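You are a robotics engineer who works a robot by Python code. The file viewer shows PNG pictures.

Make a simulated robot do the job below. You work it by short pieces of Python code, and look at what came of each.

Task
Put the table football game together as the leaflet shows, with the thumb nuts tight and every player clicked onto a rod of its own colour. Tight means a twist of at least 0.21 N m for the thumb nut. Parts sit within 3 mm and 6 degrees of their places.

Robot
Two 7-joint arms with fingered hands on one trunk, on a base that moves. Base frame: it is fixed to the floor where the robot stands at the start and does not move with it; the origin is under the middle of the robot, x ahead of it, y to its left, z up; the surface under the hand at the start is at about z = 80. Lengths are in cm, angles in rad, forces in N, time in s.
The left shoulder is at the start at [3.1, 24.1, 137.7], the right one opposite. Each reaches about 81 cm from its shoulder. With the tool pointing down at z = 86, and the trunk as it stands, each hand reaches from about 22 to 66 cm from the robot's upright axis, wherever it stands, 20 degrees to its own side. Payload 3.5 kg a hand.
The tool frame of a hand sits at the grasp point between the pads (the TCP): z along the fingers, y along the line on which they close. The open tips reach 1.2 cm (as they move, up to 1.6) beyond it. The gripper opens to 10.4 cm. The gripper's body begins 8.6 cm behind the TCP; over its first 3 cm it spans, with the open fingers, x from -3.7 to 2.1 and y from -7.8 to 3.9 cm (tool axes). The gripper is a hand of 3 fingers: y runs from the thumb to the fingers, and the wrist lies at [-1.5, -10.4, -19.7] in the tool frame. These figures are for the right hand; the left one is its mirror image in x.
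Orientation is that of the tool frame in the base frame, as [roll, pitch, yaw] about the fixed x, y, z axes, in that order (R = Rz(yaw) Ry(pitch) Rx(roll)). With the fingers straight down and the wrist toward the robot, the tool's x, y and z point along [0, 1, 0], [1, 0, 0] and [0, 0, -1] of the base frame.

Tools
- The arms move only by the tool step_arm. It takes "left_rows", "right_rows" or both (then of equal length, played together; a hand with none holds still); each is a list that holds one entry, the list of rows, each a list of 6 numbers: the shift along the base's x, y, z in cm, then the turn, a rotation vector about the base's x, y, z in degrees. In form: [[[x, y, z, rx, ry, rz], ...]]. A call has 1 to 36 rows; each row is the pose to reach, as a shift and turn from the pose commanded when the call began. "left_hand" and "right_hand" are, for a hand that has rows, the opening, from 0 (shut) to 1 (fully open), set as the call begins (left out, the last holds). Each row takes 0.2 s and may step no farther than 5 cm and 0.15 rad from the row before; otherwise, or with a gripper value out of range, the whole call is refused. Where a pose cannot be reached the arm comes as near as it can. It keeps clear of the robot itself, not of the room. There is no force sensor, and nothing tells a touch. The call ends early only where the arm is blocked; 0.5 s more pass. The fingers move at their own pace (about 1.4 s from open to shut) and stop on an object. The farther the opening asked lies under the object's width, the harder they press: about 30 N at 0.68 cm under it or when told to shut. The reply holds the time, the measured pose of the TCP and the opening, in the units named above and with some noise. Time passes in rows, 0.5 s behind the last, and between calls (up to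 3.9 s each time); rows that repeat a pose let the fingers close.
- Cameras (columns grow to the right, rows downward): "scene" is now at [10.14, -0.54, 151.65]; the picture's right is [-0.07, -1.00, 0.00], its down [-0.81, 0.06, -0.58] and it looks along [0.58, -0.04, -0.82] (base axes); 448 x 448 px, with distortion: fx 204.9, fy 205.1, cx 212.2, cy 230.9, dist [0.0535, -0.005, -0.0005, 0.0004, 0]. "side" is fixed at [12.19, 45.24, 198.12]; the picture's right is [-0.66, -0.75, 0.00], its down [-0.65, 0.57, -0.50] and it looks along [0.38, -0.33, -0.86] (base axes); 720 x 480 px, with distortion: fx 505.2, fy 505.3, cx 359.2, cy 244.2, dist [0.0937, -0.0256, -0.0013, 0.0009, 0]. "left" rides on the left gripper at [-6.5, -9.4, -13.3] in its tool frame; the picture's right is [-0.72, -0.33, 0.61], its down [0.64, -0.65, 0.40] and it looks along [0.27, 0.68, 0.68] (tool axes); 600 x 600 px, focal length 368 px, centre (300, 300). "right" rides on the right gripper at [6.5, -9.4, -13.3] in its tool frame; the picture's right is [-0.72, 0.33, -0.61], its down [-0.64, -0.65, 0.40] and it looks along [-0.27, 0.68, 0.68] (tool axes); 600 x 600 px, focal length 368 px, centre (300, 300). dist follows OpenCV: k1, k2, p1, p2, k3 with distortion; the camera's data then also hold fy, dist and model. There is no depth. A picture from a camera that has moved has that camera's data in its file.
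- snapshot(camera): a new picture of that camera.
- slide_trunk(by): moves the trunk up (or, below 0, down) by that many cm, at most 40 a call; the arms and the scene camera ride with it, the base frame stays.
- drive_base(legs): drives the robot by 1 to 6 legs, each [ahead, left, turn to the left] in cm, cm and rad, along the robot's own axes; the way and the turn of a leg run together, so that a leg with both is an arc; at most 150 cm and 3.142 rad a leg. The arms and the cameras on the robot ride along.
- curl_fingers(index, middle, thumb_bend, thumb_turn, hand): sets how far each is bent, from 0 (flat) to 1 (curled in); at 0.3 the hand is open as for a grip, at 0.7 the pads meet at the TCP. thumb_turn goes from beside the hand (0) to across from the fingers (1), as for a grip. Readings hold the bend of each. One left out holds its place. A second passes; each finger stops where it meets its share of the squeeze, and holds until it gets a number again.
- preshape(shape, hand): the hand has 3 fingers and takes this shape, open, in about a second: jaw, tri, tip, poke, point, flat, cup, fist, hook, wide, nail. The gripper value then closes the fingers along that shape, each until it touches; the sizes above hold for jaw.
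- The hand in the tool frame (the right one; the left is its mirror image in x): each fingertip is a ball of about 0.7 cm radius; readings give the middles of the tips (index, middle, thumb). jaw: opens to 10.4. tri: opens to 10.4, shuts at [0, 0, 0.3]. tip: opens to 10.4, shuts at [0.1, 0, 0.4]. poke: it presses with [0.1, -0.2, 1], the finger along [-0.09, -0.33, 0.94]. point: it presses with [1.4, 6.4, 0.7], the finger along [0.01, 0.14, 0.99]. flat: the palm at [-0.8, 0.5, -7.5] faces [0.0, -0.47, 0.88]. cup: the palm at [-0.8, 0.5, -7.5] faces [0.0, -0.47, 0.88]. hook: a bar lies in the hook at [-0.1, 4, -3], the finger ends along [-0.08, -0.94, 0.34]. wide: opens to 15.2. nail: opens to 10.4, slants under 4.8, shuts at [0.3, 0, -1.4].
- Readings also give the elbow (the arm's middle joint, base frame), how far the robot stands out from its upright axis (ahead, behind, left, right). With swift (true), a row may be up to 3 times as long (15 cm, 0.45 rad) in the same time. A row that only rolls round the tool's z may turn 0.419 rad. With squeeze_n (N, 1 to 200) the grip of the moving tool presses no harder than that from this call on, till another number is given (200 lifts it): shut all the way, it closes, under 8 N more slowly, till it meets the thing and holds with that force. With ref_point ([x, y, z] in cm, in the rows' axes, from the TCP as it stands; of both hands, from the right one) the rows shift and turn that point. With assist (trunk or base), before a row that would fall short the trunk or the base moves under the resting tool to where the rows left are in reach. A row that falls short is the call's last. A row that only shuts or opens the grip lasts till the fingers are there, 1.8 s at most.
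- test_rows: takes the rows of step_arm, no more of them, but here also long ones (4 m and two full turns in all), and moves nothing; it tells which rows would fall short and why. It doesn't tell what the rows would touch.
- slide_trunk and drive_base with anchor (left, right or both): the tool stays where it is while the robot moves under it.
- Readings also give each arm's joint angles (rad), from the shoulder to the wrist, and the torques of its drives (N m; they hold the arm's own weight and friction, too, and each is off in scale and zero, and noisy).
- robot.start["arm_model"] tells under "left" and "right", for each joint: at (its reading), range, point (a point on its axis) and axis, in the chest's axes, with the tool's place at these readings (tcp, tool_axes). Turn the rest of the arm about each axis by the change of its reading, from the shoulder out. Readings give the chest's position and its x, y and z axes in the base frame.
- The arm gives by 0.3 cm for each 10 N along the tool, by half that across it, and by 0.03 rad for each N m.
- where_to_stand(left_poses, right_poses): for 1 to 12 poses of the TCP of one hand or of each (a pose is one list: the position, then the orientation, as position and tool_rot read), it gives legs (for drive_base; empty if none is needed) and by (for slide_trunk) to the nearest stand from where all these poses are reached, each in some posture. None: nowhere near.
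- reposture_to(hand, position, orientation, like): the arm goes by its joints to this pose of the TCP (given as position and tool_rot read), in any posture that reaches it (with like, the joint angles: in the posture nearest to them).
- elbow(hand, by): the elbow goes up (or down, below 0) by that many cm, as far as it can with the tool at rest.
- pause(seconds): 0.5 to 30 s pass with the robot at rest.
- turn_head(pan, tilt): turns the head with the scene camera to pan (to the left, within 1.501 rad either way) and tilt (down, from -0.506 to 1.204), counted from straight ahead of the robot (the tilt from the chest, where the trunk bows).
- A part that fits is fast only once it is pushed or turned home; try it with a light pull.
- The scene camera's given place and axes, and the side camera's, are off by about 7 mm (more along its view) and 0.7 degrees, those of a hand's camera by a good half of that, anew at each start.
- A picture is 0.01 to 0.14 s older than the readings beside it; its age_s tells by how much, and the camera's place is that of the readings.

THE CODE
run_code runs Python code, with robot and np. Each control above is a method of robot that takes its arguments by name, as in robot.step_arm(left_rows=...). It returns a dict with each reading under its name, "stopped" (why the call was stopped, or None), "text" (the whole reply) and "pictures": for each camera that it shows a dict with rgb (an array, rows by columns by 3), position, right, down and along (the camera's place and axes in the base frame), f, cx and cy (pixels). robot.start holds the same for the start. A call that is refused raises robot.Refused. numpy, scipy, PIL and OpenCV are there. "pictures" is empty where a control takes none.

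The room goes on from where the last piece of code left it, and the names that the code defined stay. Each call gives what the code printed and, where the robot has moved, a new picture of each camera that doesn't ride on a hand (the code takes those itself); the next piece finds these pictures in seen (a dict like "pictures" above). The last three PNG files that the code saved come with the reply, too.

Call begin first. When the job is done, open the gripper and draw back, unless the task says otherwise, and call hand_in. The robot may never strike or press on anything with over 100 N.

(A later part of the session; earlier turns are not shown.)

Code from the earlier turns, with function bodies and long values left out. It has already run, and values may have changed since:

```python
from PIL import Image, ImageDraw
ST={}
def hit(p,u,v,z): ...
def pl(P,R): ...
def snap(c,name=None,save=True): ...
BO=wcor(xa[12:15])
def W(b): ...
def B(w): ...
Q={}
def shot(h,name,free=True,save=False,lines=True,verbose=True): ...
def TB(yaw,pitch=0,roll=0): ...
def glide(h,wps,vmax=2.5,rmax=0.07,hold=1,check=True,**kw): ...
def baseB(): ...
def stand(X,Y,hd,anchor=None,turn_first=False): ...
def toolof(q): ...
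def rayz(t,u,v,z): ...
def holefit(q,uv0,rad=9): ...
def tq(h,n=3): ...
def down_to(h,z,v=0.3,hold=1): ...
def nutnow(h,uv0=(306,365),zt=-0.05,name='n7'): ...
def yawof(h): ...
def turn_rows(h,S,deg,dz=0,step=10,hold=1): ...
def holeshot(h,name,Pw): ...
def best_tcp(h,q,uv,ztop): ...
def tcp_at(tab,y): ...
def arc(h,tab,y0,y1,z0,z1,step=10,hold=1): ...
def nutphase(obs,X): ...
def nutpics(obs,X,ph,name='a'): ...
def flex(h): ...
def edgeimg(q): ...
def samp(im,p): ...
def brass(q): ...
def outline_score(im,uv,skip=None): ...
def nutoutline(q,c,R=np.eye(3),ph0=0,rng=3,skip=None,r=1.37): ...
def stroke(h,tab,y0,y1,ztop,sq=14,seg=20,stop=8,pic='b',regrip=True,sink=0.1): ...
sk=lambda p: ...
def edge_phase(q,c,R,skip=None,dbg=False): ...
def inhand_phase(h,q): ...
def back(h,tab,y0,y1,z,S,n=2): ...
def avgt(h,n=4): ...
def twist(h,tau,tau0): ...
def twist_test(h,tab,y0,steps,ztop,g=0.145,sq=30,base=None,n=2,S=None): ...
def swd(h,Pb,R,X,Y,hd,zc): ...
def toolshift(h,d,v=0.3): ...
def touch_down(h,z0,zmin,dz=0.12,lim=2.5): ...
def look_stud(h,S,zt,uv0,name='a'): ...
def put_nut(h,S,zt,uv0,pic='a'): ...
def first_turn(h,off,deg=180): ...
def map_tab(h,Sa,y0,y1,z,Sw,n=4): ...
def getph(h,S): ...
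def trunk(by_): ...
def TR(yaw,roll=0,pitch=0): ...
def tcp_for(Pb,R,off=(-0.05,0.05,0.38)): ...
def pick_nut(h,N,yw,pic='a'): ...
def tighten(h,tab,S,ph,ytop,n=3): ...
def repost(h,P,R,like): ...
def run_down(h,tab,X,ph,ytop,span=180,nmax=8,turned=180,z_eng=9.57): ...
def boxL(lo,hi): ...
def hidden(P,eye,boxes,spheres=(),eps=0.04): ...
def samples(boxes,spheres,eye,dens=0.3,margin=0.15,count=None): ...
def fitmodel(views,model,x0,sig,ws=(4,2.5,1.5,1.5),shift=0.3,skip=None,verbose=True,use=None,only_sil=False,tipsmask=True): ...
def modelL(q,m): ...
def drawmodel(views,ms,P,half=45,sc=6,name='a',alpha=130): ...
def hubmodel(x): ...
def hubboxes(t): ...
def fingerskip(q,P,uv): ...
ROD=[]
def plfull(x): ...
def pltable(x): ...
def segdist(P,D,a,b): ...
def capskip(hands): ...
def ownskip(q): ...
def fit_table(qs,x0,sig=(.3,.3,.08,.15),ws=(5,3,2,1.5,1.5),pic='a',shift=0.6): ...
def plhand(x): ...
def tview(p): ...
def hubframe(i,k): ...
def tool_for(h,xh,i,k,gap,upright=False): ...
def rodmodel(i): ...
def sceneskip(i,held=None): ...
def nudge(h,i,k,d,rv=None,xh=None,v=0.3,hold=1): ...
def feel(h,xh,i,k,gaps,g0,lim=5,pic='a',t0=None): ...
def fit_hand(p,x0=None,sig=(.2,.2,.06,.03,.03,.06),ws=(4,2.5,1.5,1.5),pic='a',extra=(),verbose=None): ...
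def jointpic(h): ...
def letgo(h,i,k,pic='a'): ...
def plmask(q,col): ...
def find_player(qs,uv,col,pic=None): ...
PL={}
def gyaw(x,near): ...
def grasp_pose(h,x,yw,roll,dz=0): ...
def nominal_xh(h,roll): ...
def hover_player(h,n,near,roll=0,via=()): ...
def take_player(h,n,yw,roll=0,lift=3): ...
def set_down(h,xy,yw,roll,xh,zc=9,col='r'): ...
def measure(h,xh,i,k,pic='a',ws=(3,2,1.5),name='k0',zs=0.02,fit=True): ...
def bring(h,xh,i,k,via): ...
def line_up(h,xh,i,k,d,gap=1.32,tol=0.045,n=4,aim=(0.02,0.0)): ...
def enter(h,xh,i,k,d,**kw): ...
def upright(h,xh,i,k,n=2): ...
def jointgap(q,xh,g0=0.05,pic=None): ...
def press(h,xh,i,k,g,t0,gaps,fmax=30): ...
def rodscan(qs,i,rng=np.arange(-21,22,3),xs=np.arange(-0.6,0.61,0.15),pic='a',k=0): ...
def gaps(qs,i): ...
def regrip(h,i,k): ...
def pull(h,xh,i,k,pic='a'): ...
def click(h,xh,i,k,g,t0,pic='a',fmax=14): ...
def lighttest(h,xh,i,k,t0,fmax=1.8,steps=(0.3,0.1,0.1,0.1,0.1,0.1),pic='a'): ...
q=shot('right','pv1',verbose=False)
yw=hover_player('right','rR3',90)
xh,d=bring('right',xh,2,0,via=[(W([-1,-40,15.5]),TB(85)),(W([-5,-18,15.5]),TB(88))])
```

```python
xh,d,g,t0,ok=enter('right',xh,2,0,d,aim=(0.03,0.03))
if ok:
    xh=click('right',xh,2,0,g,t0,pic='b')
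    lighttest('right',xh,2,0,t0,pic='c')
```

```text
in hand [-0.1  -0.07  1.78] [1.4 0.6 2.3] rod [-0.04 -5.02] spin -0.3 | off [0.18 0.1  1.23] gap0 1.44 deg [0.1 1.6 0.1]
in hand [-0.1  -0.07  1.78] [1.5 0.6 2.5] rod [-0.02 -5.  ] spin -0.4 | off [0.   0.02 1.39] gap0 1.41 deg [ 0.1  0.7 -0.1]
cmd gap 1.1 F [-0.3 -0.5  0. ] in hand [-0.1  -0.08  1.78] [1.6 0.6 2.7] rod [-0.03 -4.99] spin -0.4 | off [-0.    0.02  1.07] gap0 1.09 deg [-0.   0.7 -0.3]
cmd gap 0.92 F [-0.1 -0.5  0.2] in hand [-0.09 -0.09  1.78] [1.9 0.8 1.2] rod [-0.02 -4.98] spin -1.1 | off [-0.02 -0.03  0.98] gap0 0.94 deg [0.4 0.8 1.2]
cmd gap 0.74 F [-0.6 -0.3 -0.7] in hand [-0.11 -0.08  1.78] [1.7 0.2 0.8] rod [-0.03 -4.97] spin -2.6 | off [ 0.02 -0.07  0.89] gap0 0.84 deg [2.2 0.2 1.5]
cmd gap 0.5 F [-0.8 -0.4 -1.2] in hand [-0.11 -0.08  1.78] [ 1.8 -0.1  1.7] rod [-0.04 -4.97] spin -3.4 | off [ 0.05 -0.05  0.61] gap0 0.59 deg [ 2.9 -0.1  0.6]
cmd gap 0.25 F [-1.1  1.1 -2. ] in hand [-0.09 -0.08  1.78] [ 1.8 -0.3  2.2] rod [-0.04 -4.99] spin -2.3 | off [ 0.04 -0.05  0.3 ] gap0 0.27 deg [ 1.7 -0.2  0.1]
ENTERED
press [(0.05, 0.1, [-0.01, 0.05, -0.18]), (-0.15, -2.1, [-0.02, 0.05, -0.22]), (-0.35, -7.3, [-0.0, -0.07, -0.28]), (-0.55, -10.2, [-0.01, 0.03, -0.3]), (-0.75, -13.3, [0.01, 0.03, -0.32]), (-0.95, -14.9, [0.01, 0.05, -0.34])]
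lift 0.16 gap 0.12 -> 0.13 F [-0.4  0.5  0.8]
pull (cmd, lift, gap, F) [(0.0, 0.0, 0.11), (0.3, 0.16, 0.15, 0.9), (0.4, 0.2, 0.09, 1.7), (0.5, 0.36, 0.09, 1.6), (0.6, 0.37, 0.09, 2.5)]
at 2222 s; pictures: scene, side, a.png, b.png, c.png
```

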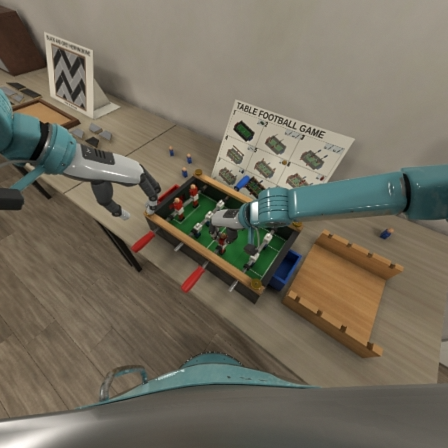

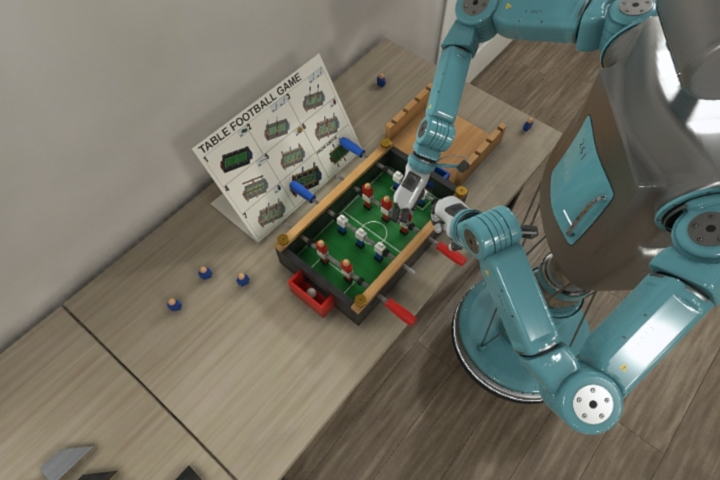

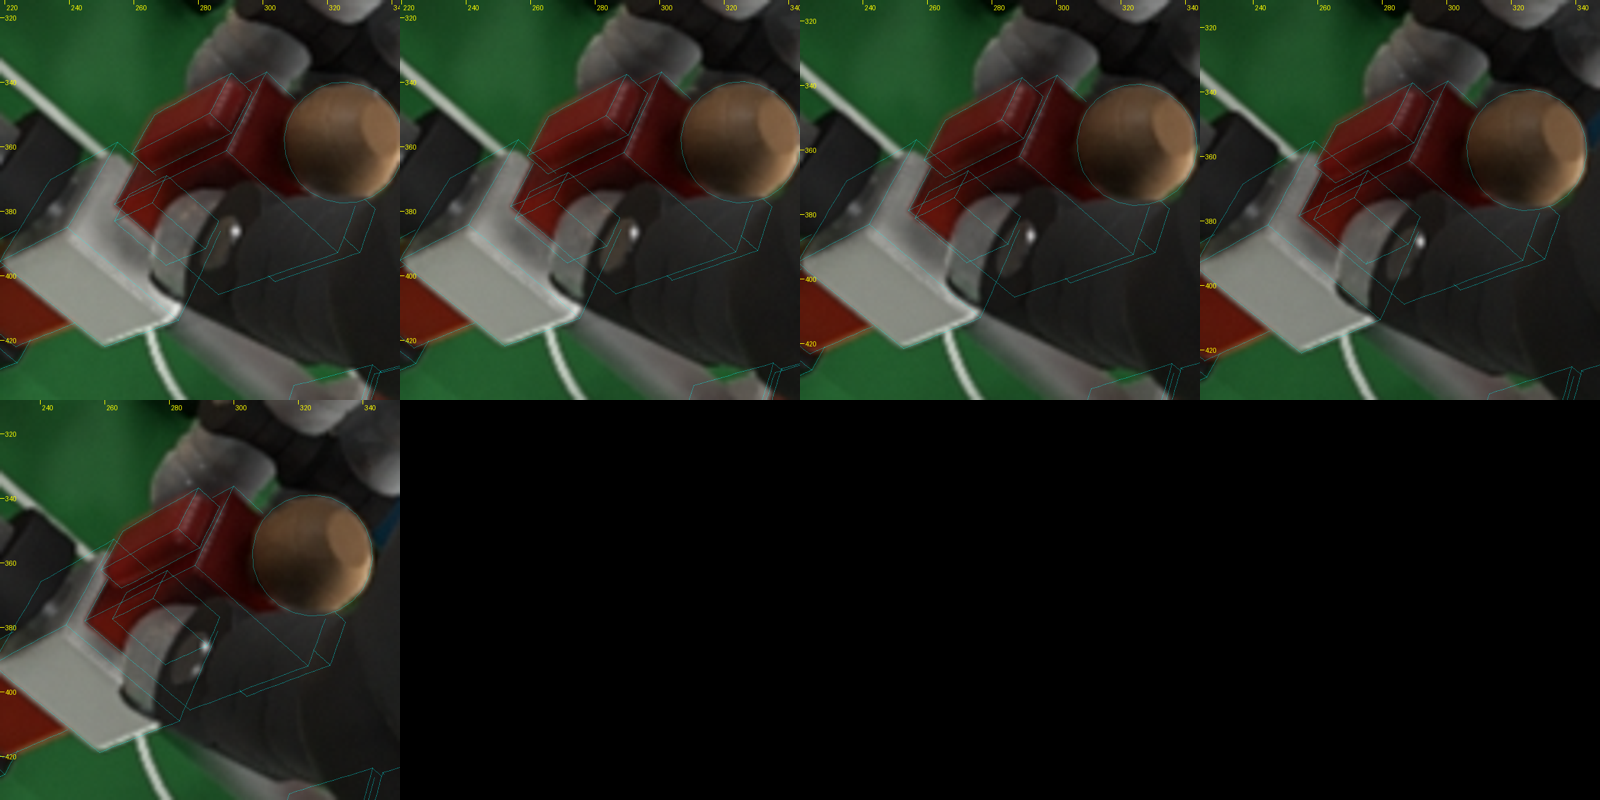

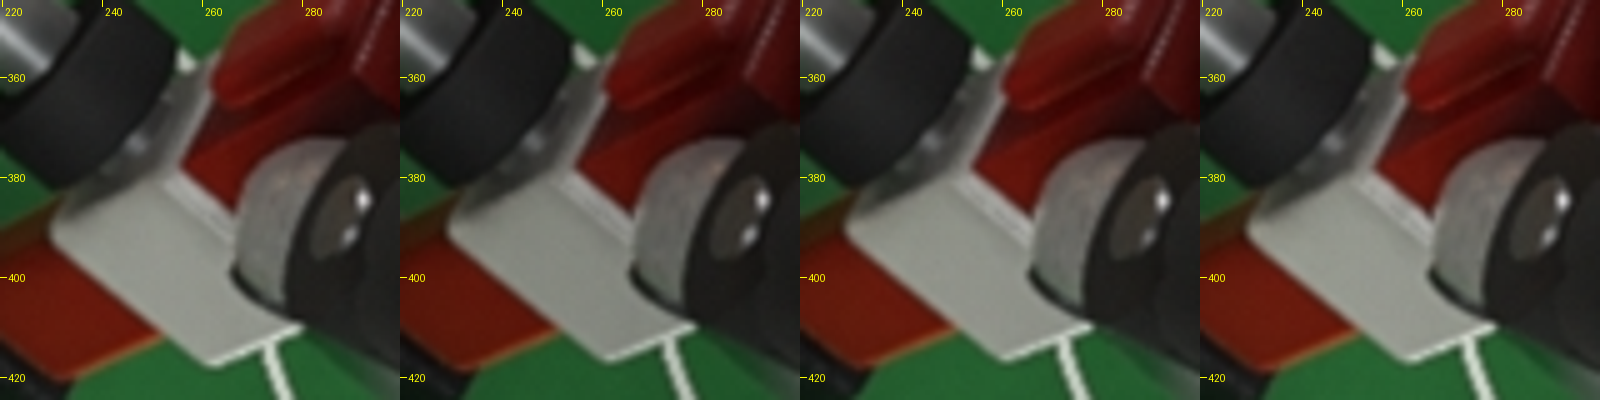

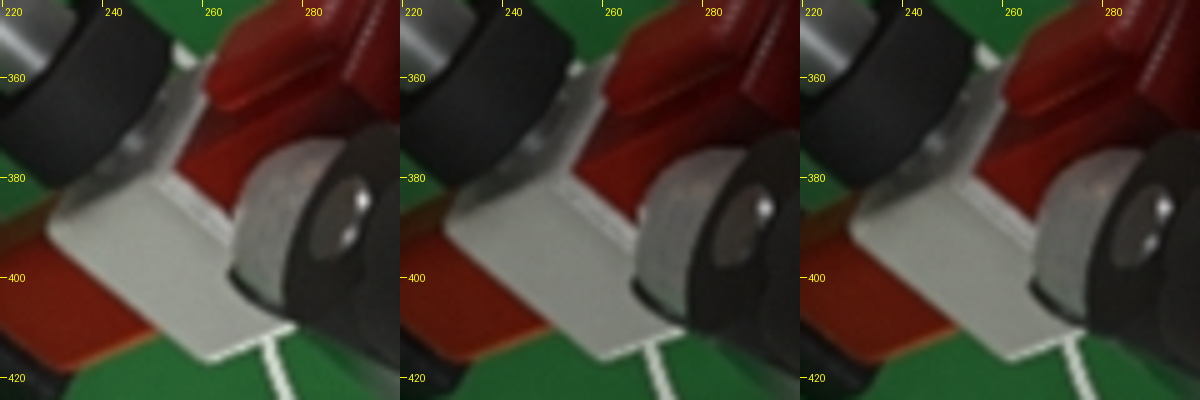

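```python
xh=upright('right',xh,2,0); letgo('right',2,0,pic='c')
v=gaps([Q['k1']],2)
down_to('right',15,2)
glide('right',[(W([0,-20,15]),TB(80)),(W([3,-27,11]),TB(70))],vmax=2.5,rmax=0.1,hold=2)
q=shot('right','k3',verbose=False);Image.fromarray(q['rgb']).save('a.png')
v=gaps([q],2);v=gaps([q],0)
drawmodel([q],[rodmodel(2)(ROD[2])],hubframe(2,1)[1],half=110,sc=4,name='b',alpha=50)
```

```text
in hand [-0.13 -0.1   1.78] [ 1.4 -0.9  2.3] rod [-0.01 -4.97] spin -0.5 | off [ 0.04 -0.06  0.03] gap0 -0.00 deg [ 0.3 -0.9 -0.2]
rod 2 [-0.02 -5.    5.6  -0.    6.2 ] spin -0.2
rod 2 [-0.04 -5.01  5.58 -0.    6.18] spin -0.1 gaps {0: np.float64(0.03), 1: np.float64(0.05), 2: np.float64(0.11)} sd [0.02 0.2  0.02]
right B [  2.95 -26.99  10.95] err [-0.05  0.01 -0.05] [ 0.1 -0.1  0.3] w 3.16 q [ 1.47  1.35 -2.02  2.17  0.67 -0.55  0.76] t 2231.0
rod 2 [-0.09 -4.97  5.64  0.01  6.2 ] spin 0.5 gaps {0: np.float64(-0.01), 1: np.float64(-0.0), 2: np.float64(0.07)} sd [0.02 0.02 0.02]
rod 0 [-0.06 15.01  5.59 -0.11  4.01] spin -6.5 gaps {0: np.float64(0.05), 1: np.float64(0.02)} sd [0.2  0.02]
at 2231 s; pictures: scene, side, c.png, a.png, b.png
```

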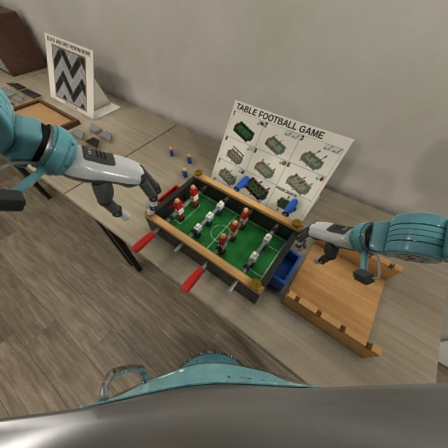

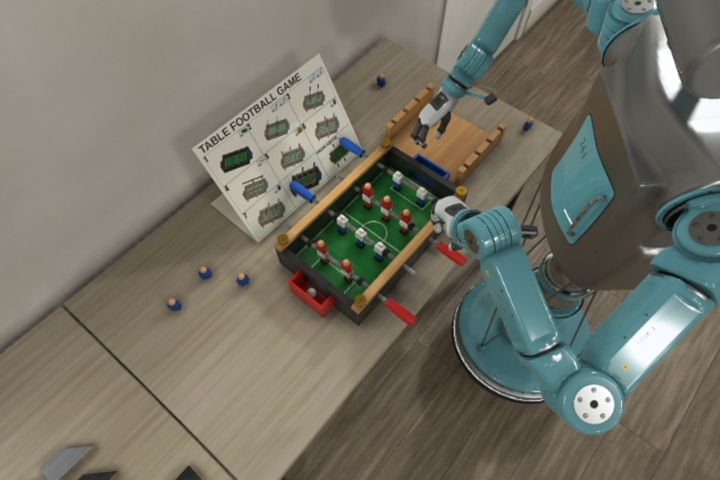

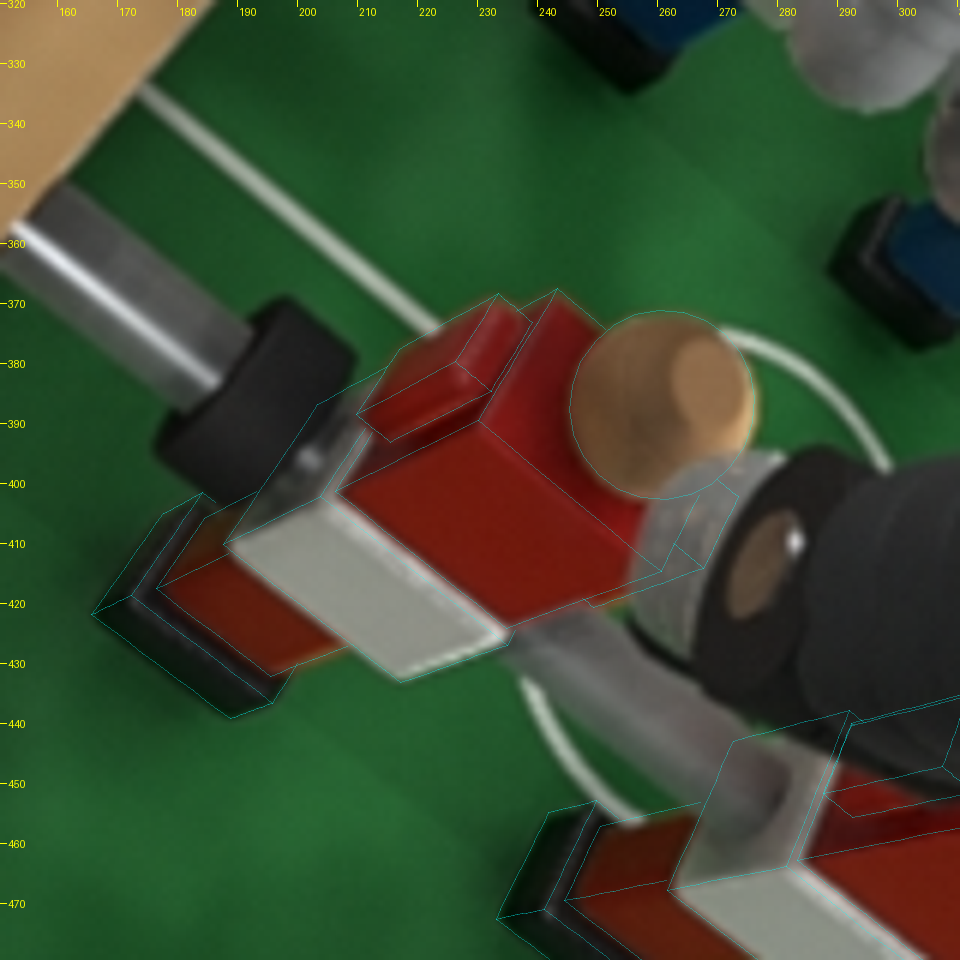

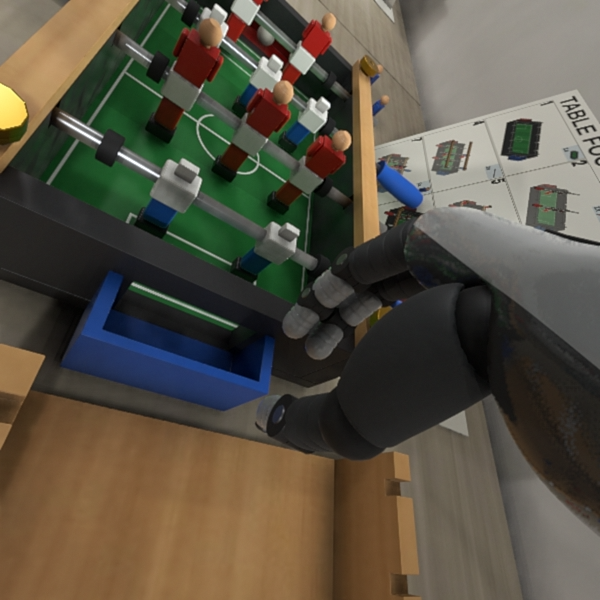

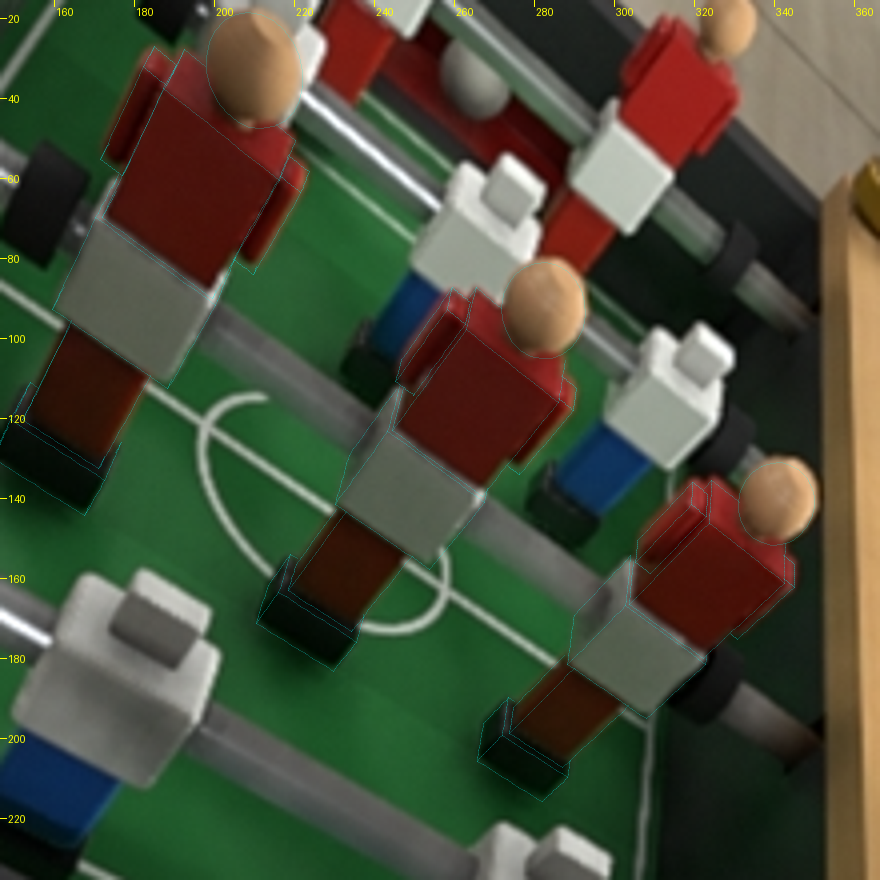

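```python
print([ (k,ST[k]) for k in ST if 'stand' in k or 'out' in k])
for X,Y,hd,zc in [(-45,-44,65,122),(-45,-40,60,122),(-45,-42,65,120),(-45,-45,72,122),(-45,-36,55,118),(-45,-40,62,118)]:
    print((X,Y,hd,zc),[swd('right',[34,-44.9,z],TB(84.5),X,Y,hd,zc) for z in (-0.3,5,9)],'rod3',[swd('right',[x,-14.87,z],TB(90),X,Y,hd,zc) for x in (-4,4) for z in (8,15.5)])
P,R=grasp_pose('right',PL['bR1'],84.5,0,0);P2,_=grasp_pose('right',PL['bR1'],84.5,0,7)
r=robot.where_to_stand(right_poses=[pl(P,R),pl(P2,R)]);print(r['text'][:400])
```

```text
[('stands out', [44.3, 24.0, 51.2, 59.8]), ("right joints allow a turn about the tool's z of", [2.269, -0.175]), ("left joints allow a turn about the tool's z of", [3.142, -2.618]), ('left hand out of reach, approached as far as the arm can', 'row 2 (row 2: joint 1 at its end (1 is at the shoulder); short by 0.6 cm and 0.0 rad)'), ('right hand out of reach, approached as far as the arm can', 'row 1')]
(-45, -44, 65, 122) [59.2, 57.6, 56.6] rod3 [31.9, 29.8, 37.0, 35.2]
(-45, -40, 60, 122) [59.9, 58.3, 57.4] rod3 [30.9, 28.7, 36.2, 34.4]
(-45, -42, 65, 120) [58.7, 57.3, 56.5] rod3 [29.4, 27.6, 34.8, 33.4]
(-45, -45, 72, 122) [59.2, 57.5, 56.6] rod3 [30.3, 28.0, 35.5, 33.7]
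(-45, -36, 55, 118) [59.3, 58.0, 57.4] rod3 [27.8, 26.5, 33.7, 32.7]
(-45, -40, 62, 118) [58.4, 57.1, 56.4] rod3 [28.0, 26.7, 33.7, 32.6]
legs: [[7.5, -7.5, 0.0], [0.0, 0.0, 0.262]]
by: -10.0
at 2231 s; pictures: scene, side
```

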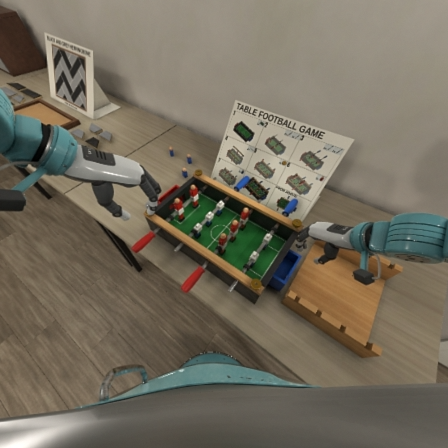

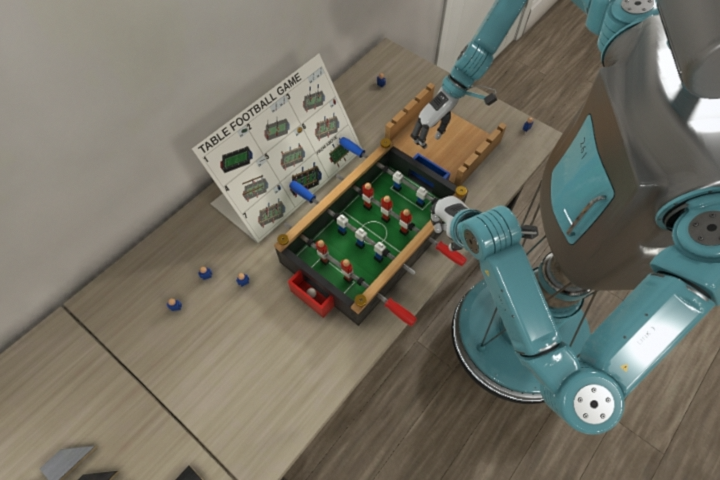

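```python
glide('right',[(W([6,-30,23]),TB(70))],vmax=2.5,rmax=0.1)
stand(-45.5,-35,50)
trunk(-7)
print(ST['right_joint angles'],swd('right',[34,-44.9,-0.3],TR(84.5,-20),*baseB(),122.4))
yw=hover_player('right','bR1',85,roll=20,via=[(W([22,-42,15]),TR(80,-15))]);print(yw)
Image.fromarray(Q['pv4']['rgb']).save('b.png')
```

```text
right B [  6.06 -30.04  22.93] err [ 0.06 -0.04 -0.07] [ 0.1 -0.1  0.3] w 3.16 q [ 1.73  1.59 -1.82  2.25  1.34 -0.81  0.22] t 2233.0
base [-45.1 -34.9  50. ] None 2234.7 [] L [-28.6   3.5  29.1] R [  4.6 -26.6  23. ]
chest [23.47, -40.34, 121.92] None L [-28.6   3.8  22.2] R [  4.8 -26.5  16. ]
[1.011, 1.651, -1.089, 2.307, 1.33, -0.759, 0.239] 55.7
right B [ 33.73 -44.83   5.1 ] err [-0.13 -0.02  0.18] [-0.1  0.3 -0.1] w 3.16 q [ 1.04  1.46 -1.46  1.    2.6  -0.65 -1.77] t 2242.2
n [100] med 0.36 shifts [-0.2  0.2]
player [ 34.12 -44.77  -1.96] yaw 0.3 [0.05 0.04 0.05 0.01]
90.30426377080066
at 2242 s; pictures: scene, side, a.png, b.png
```

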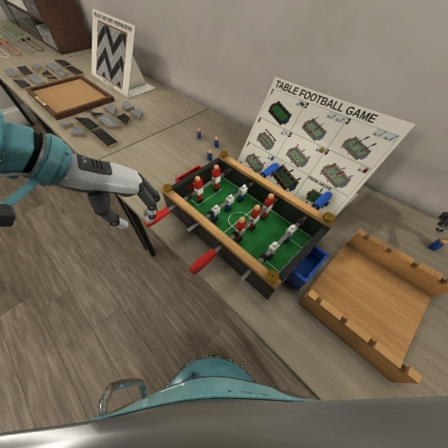

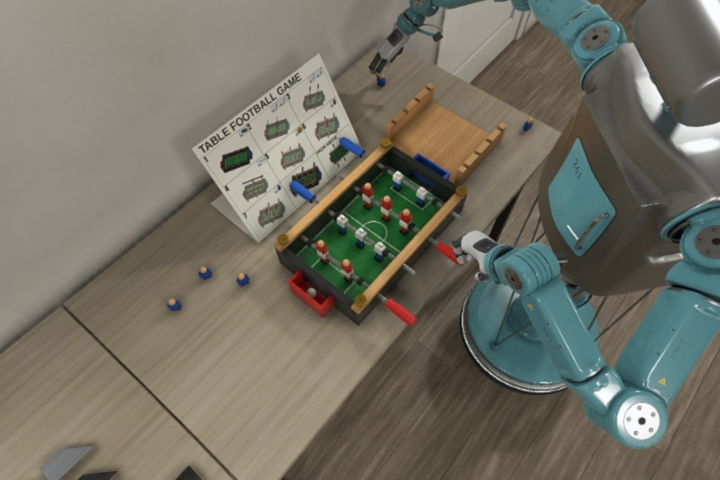

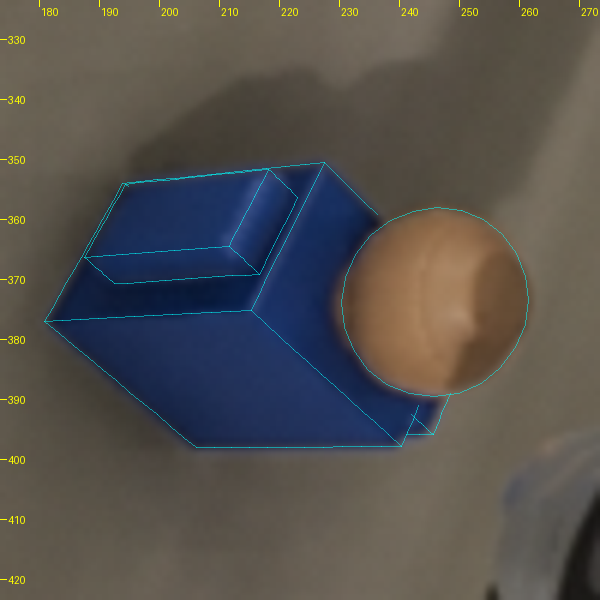

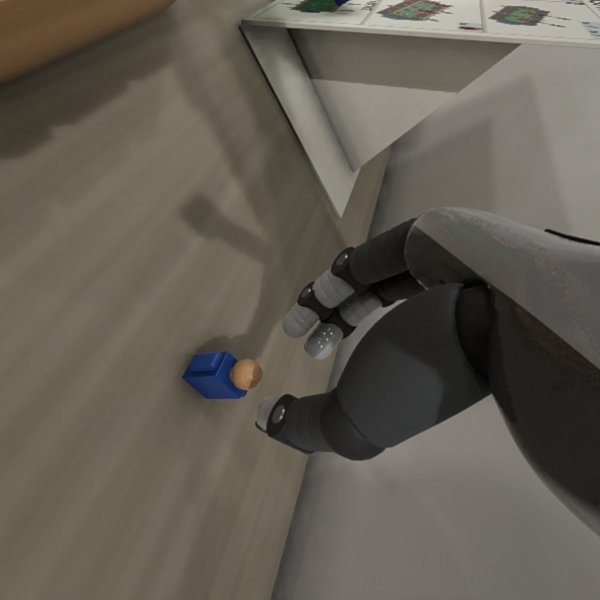

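```python
print(swd('right',[31,-39,-0.3],TB(45),*baseB(),122),swd('right',[31,-39,-0.3],TR(45,-20),*baseB(),122))
xh=take_player('right','bR1',yw,20)
print(nominal_xh('right',20).round(2),ST['right_joint angles'])
```

```text
51.8 47.8
right B [ 33.9  -44.79  -0.15] err [-0.09 -0.12 -0.07] [ 0.2  0.1 -0. ] w 3.16 q [ 0.83  1.26 -1.25  0.68  2.69 -0.81 -2.04] t 2244.3
off [ 0.09 -0.12 -0.02] -0.9
off [ 0.04 -0.11 -0.02] -1.7
off [ 0.02  0.06 -0.02] -1.8
[[0.81, 1.36, 0.38], [-0.89, 1.19, 0.37], [0.09, -1.27, 0.19]]
in hand [0.5  0.15 1.7 ] [-1.9 18.9 -6.8]
[ 0.48 -0.1   1.67 -0.    0.35 -0.  ] [0.726, 1.335, -1.03, 0.808, 2.506, -0.815, -1.902]
at 2251 s; pictures: scene, side, b.png
```

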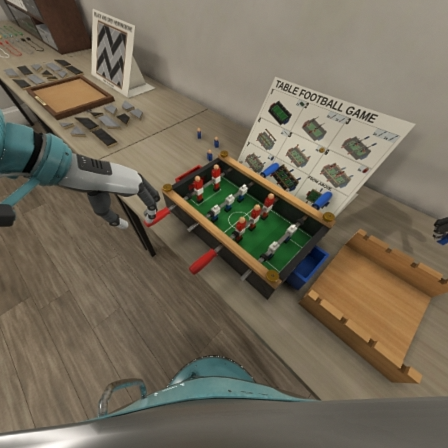

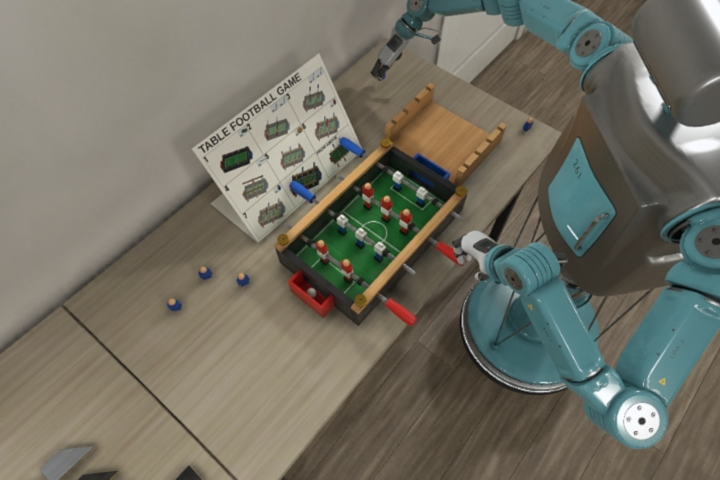

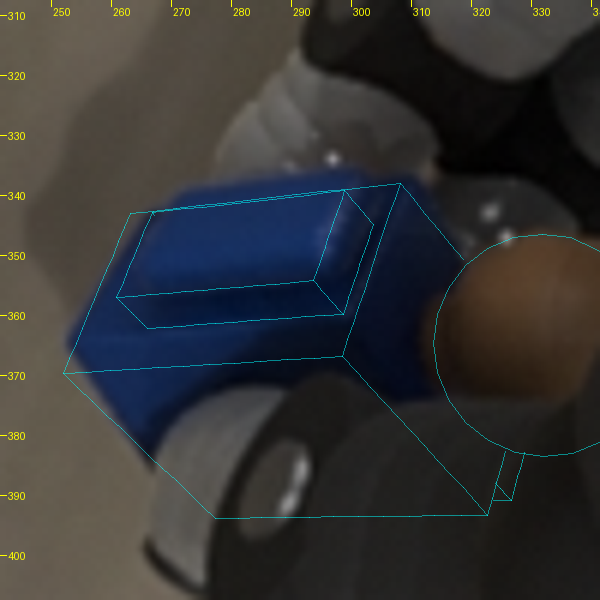

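```python
p=snap('right',save=False);x0=nominal_xh('right',20)
for dx,dy in [(0.15,0.1),(0.25,0.15),(0.1,0.2)]:
    x=fit_hand(p,x0+[dx,dy,0,0,0,0],ws=(3,2.5,1.5,1.5),pic='a')
xh=x
```

```text
in hand [0.48 0.12 1.71] [ 0.7 18.   5.9]
in hand [0.49 0.12 1.7 ] [ 0.7 18.1  5.9]
in hand [0.48 0.13 1.71] [ 0.7 18.1  5.8]
at 2251 s; pictures: a.png
```

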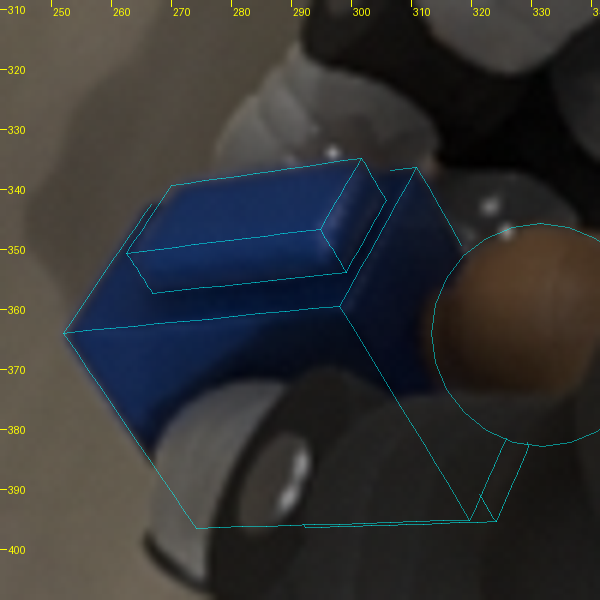

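```python
PL['bR1']=set_down('right',[31,-39],45,20,xh,zc=4.5,col='b')
Image.fromarray(Q['pv5']['rgb']).save('b.png')
```

```text
right B [ 31.06 -38.9    0.39] err [ 0.07 -0.05 -0.13] [ 0.  -0.1 -0.2] w 1.26 q [ 0.77  1.38 -1.19  1.43  0.7  -0.53  0.6 ] t 2256.0
0.3 -1.2 -0.22
0.1 -0.6 -0.02
-0.08 -2.7 -0.02
n [97] med 0.41 shifts [-0.3  0.1]
player [ 31.14 -38.82  -1.92] yaw -48.6 [0.05 0.03 0.05 0.01]
at 2265 s; pictures: scene, side, a.png, b.png
```

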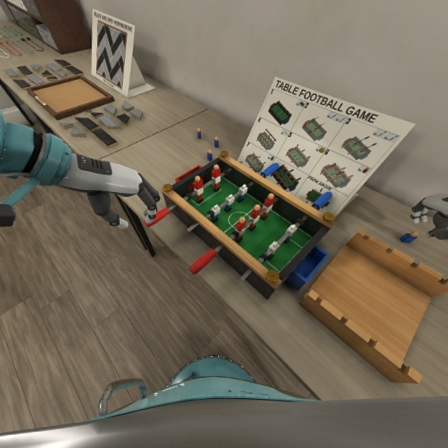

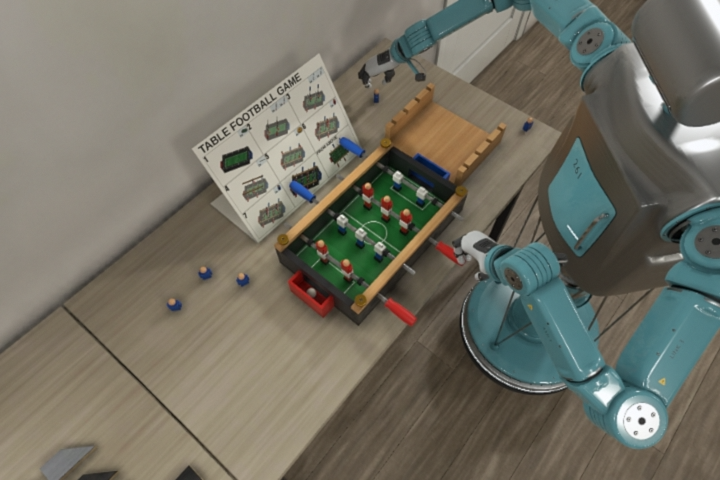

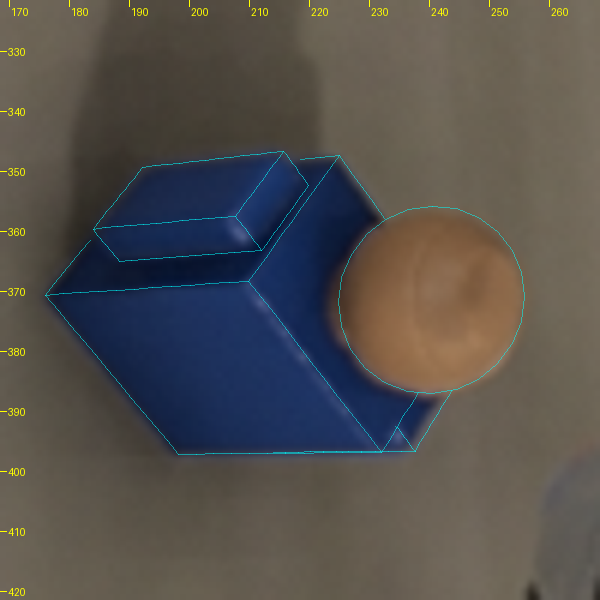

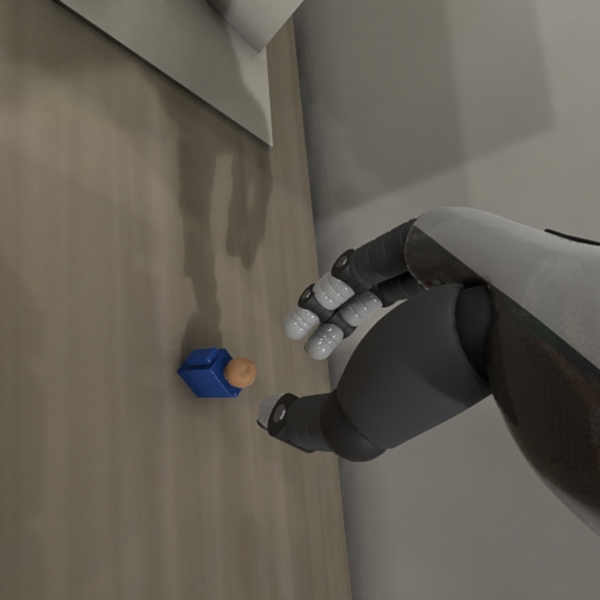

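```python
rodscan([Q['k3']],3,pic='c',k=0)
yw=hover_player('right','bR1',41);print(yw)
xh=take_player('right','bR1',yw,0)
print([swd('right',[4,-14.87,z],TB(90),*baseB(),122) for z in (8,15.5)])
xh,d=bring('right',xh,3,1,via=[(W([17,-35,15.5]),TB(60)),(W([6,-22,15.5]),TB(85))])
```

```text
rod 3 [ -0.12 -14.91   5.6    0.01   4.  ] spin 0.7
right B [ 31.25 -38.89   4.75] err [ 0.04 -0.14 -0.2 ] [-0.3 -0.1  0. ] w 3.16 q [ 0.81  1.45 -1.11  1.3   1.62 -0.51 -0.05] t 2267.6
n [85] med 0.48 shifts [-0.1  0. ]
player [ 31.08 -38.78  -1.98] yaw -49.2 [0.05 0.03 0.06 0.01]
40.81350230623883
right B [ 31.21 -38.74  -0.26] err [ 0.05 -0.02 -0.21] [ 0.   0.4 -0.1] w 3.16 q [ 0.82  1.36 -1.22  1.18  1.71 -0.4  -0.15] t 2269.7
off [ 0.1  -0.05 -0.04] 0.8
off [-0.01 -0.05 -0.05] 0.7
[[0.78, 1.2, 0.43], [-0.87, 1.29, 0.24], [-0.06, -1.32, 0.31]]
in hand [-0.12  0.02  1.72] [ 1.1 -2.   1.4]
[36.9, 35.1]
right B [  3.86 -15.09  10.68] err [ 0.03 -0.05 -0.19] [ 0.2  0.  -0. ] w 1.16 q [ 1.01  1.18 -1.1   1.99  1.3  -0.84  0.04] t 2284.5
in hand [-0.1   0.04  1.71] [ 1.4 -1.3  0.2] rod [ -0.08 -14.91] spin 0.2 | off [-0.05 -0.01  2.58] gap0 2.54 deg [0.4 0.6 1.2]
at 2285 s; pictures: scene, side, c.png, b.png, a.png
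```

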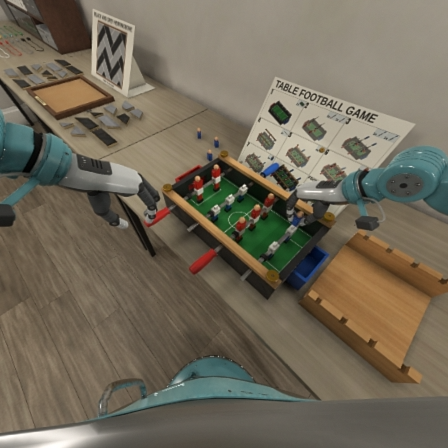

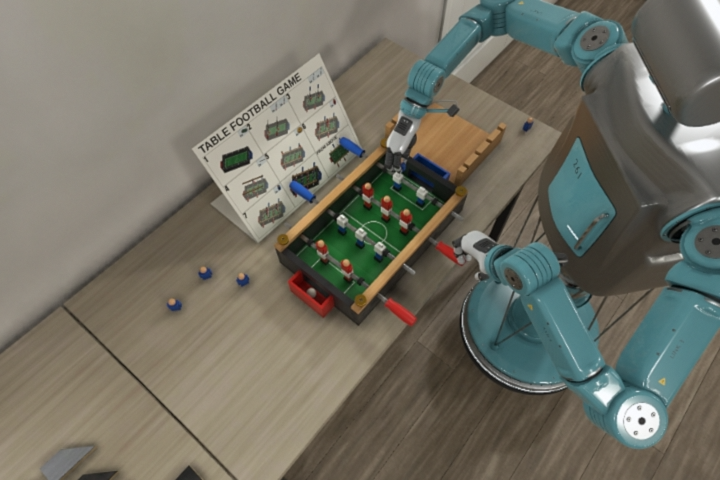

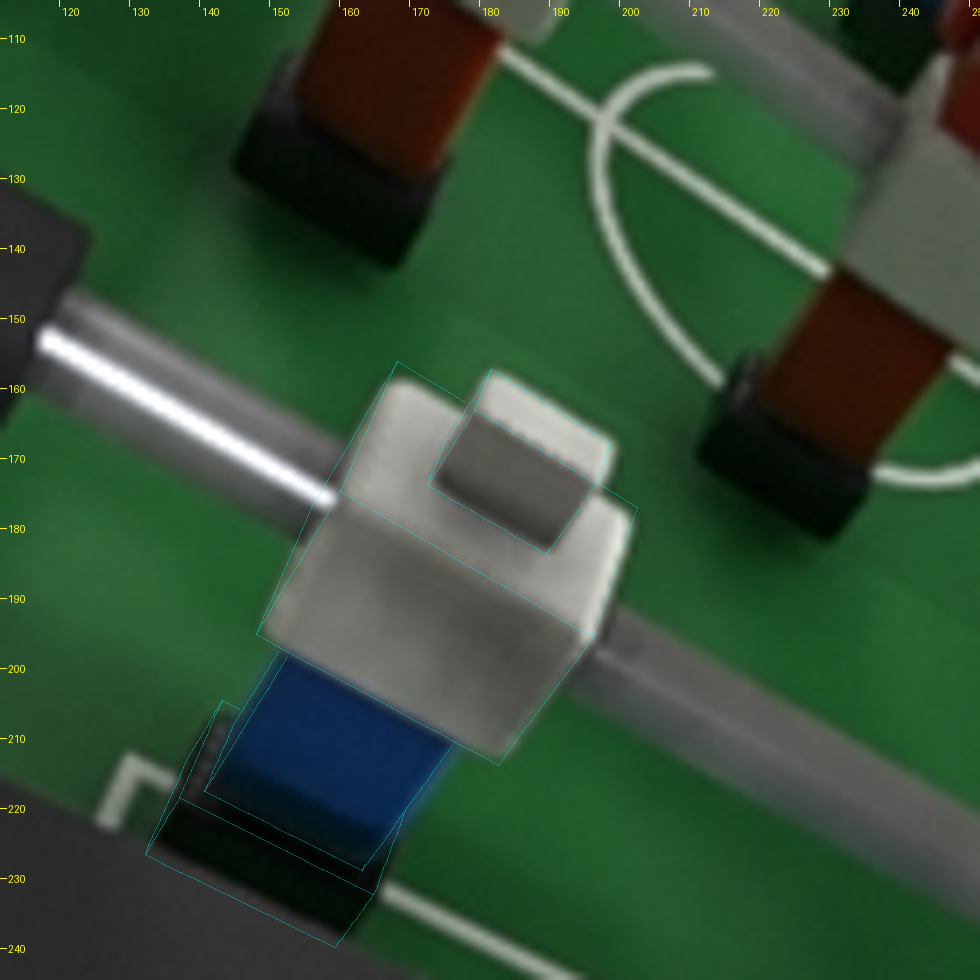

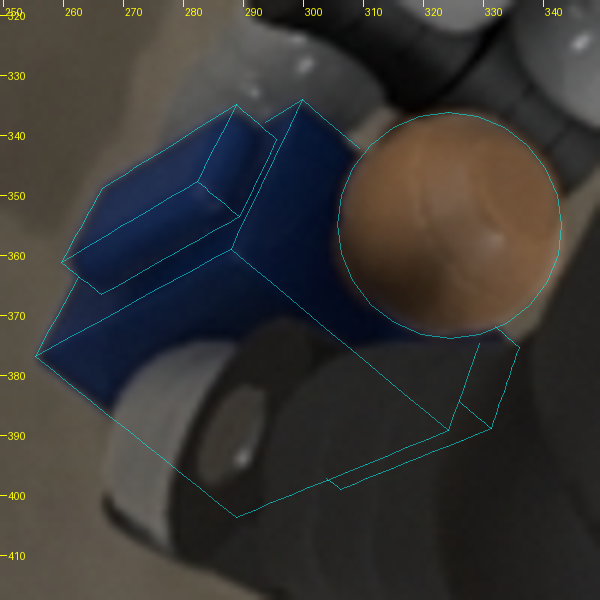

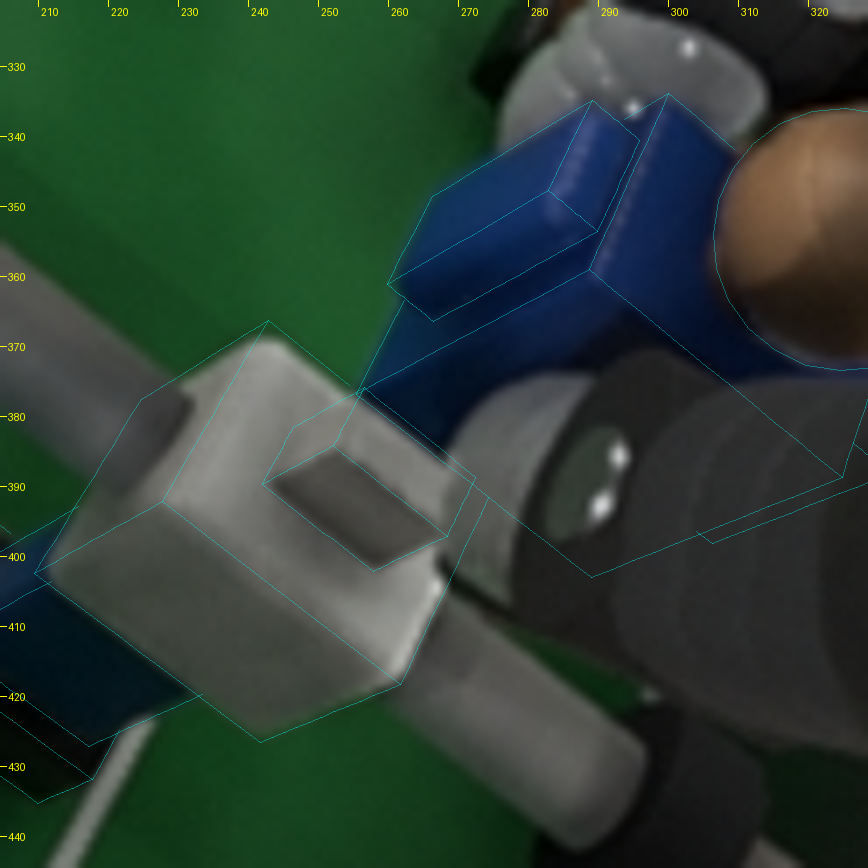

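```python
xh,d,g,t0,ok=enter('right',xh,3,1,d,aim=(0.03,0.02))
if ok:
    xh=click('right',xh,3,1,g,t0,pic='b')
    lighttest('right',xh,3,1,t0,pic='c')
```

```text
in hand [-0.1   0.04  1.71] [ 1.4 -1.3 -0.7] rod [ -0.09 -14.91] spin 0.1 | off [-0.04 -0.04  1.35] gap0 1.28 deg [0.3 0.7 2.1]
in hand [-0.1   0.03  1.71] [ 1.5 -1.3 -0.2] rod [ -0.09 -14.91] spin 0.1 | off [0.03 0.05 1.32] gap0 1.39 deg [-0.2  0.3  0.1]
cmd gap 1.1 F [-0.3 -0.6  0.2] in hand [-0.1   0.04  1.71] [ 1.5 -1.2 -0.9] rod [ -0.09 -14.92] spin 0.1 | off [0.06 0.09 1.09] gap0 1.22 deg [-0.2  0.4  0.8]
cmd gap 0.92 F [ 0.   0.6 -0.7] in hand [-0.1   0.04  1.71] [ 1.4 -1.2 -1.1] rod [ -0.09 -14.91] spin 0.1 | off [0.06 0.09 0.98] gap0 1.11 deg [-0.   0.5  1. ]
cmd gap 0.74 F [-0.3  0.4 -0.6] in hand [-0.09  0.06  1.71] [ 1.2 -1.  -2.5] rod [ -0.09 -14.9 ] spin -0.8 | off [0.06 0.07 0.78] gap0 0.89 deg [1.  0.6 2.4]
cmd gap 0.5 F [-0.1  0.5 -0.6] in hand [-0.09  0.07  1.71] [ 1.2 -0.9 -2.9] rod [ -0.09 -14.91] spin -0.9 | off [0.05 0.09 0.53] gap0 0.65 deg [1.1 0.7 2.8]
cmd gap 0.25 F [-0.7  0.4 -1.1] in hand [-0.07  0.02  1.71] [ 0.1 -0.6 -4.8] rod [ -0.09 -14.91] spin 0.1 | off [0.05 0.07 0.29] gap0 0.41 deg [1.2 0.9 4.7]
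ENTERED
press [(0.05, -1.5, [-0.04, 0.05, -0.2]), (-0.15, -1.4, [-0.01, -0.04, -0.3]), (-0.35, -5.0, [0.01, -0.03, -0.32]), (-0.55, -7.4, [0.0, 0.01, -0.34]), (-0.75, -12.7, [0.02, 0.0, -0.39]), (-0.95, -15.5, [0.01, 0.02, -0.41])]
lift 0.24 gap 0.09 -> 0.09 F [-0.7 -0.3  1.8]
pull (cmd, lift, gap, F) [(0.0, 0.0, 0.08), (0.3, 0.14, 0.09, 0.6), (0.4, 0.2, 0.09, 1.9)]
at 2315 s; pictures: scene, side, a.png, b.png, c.png
```

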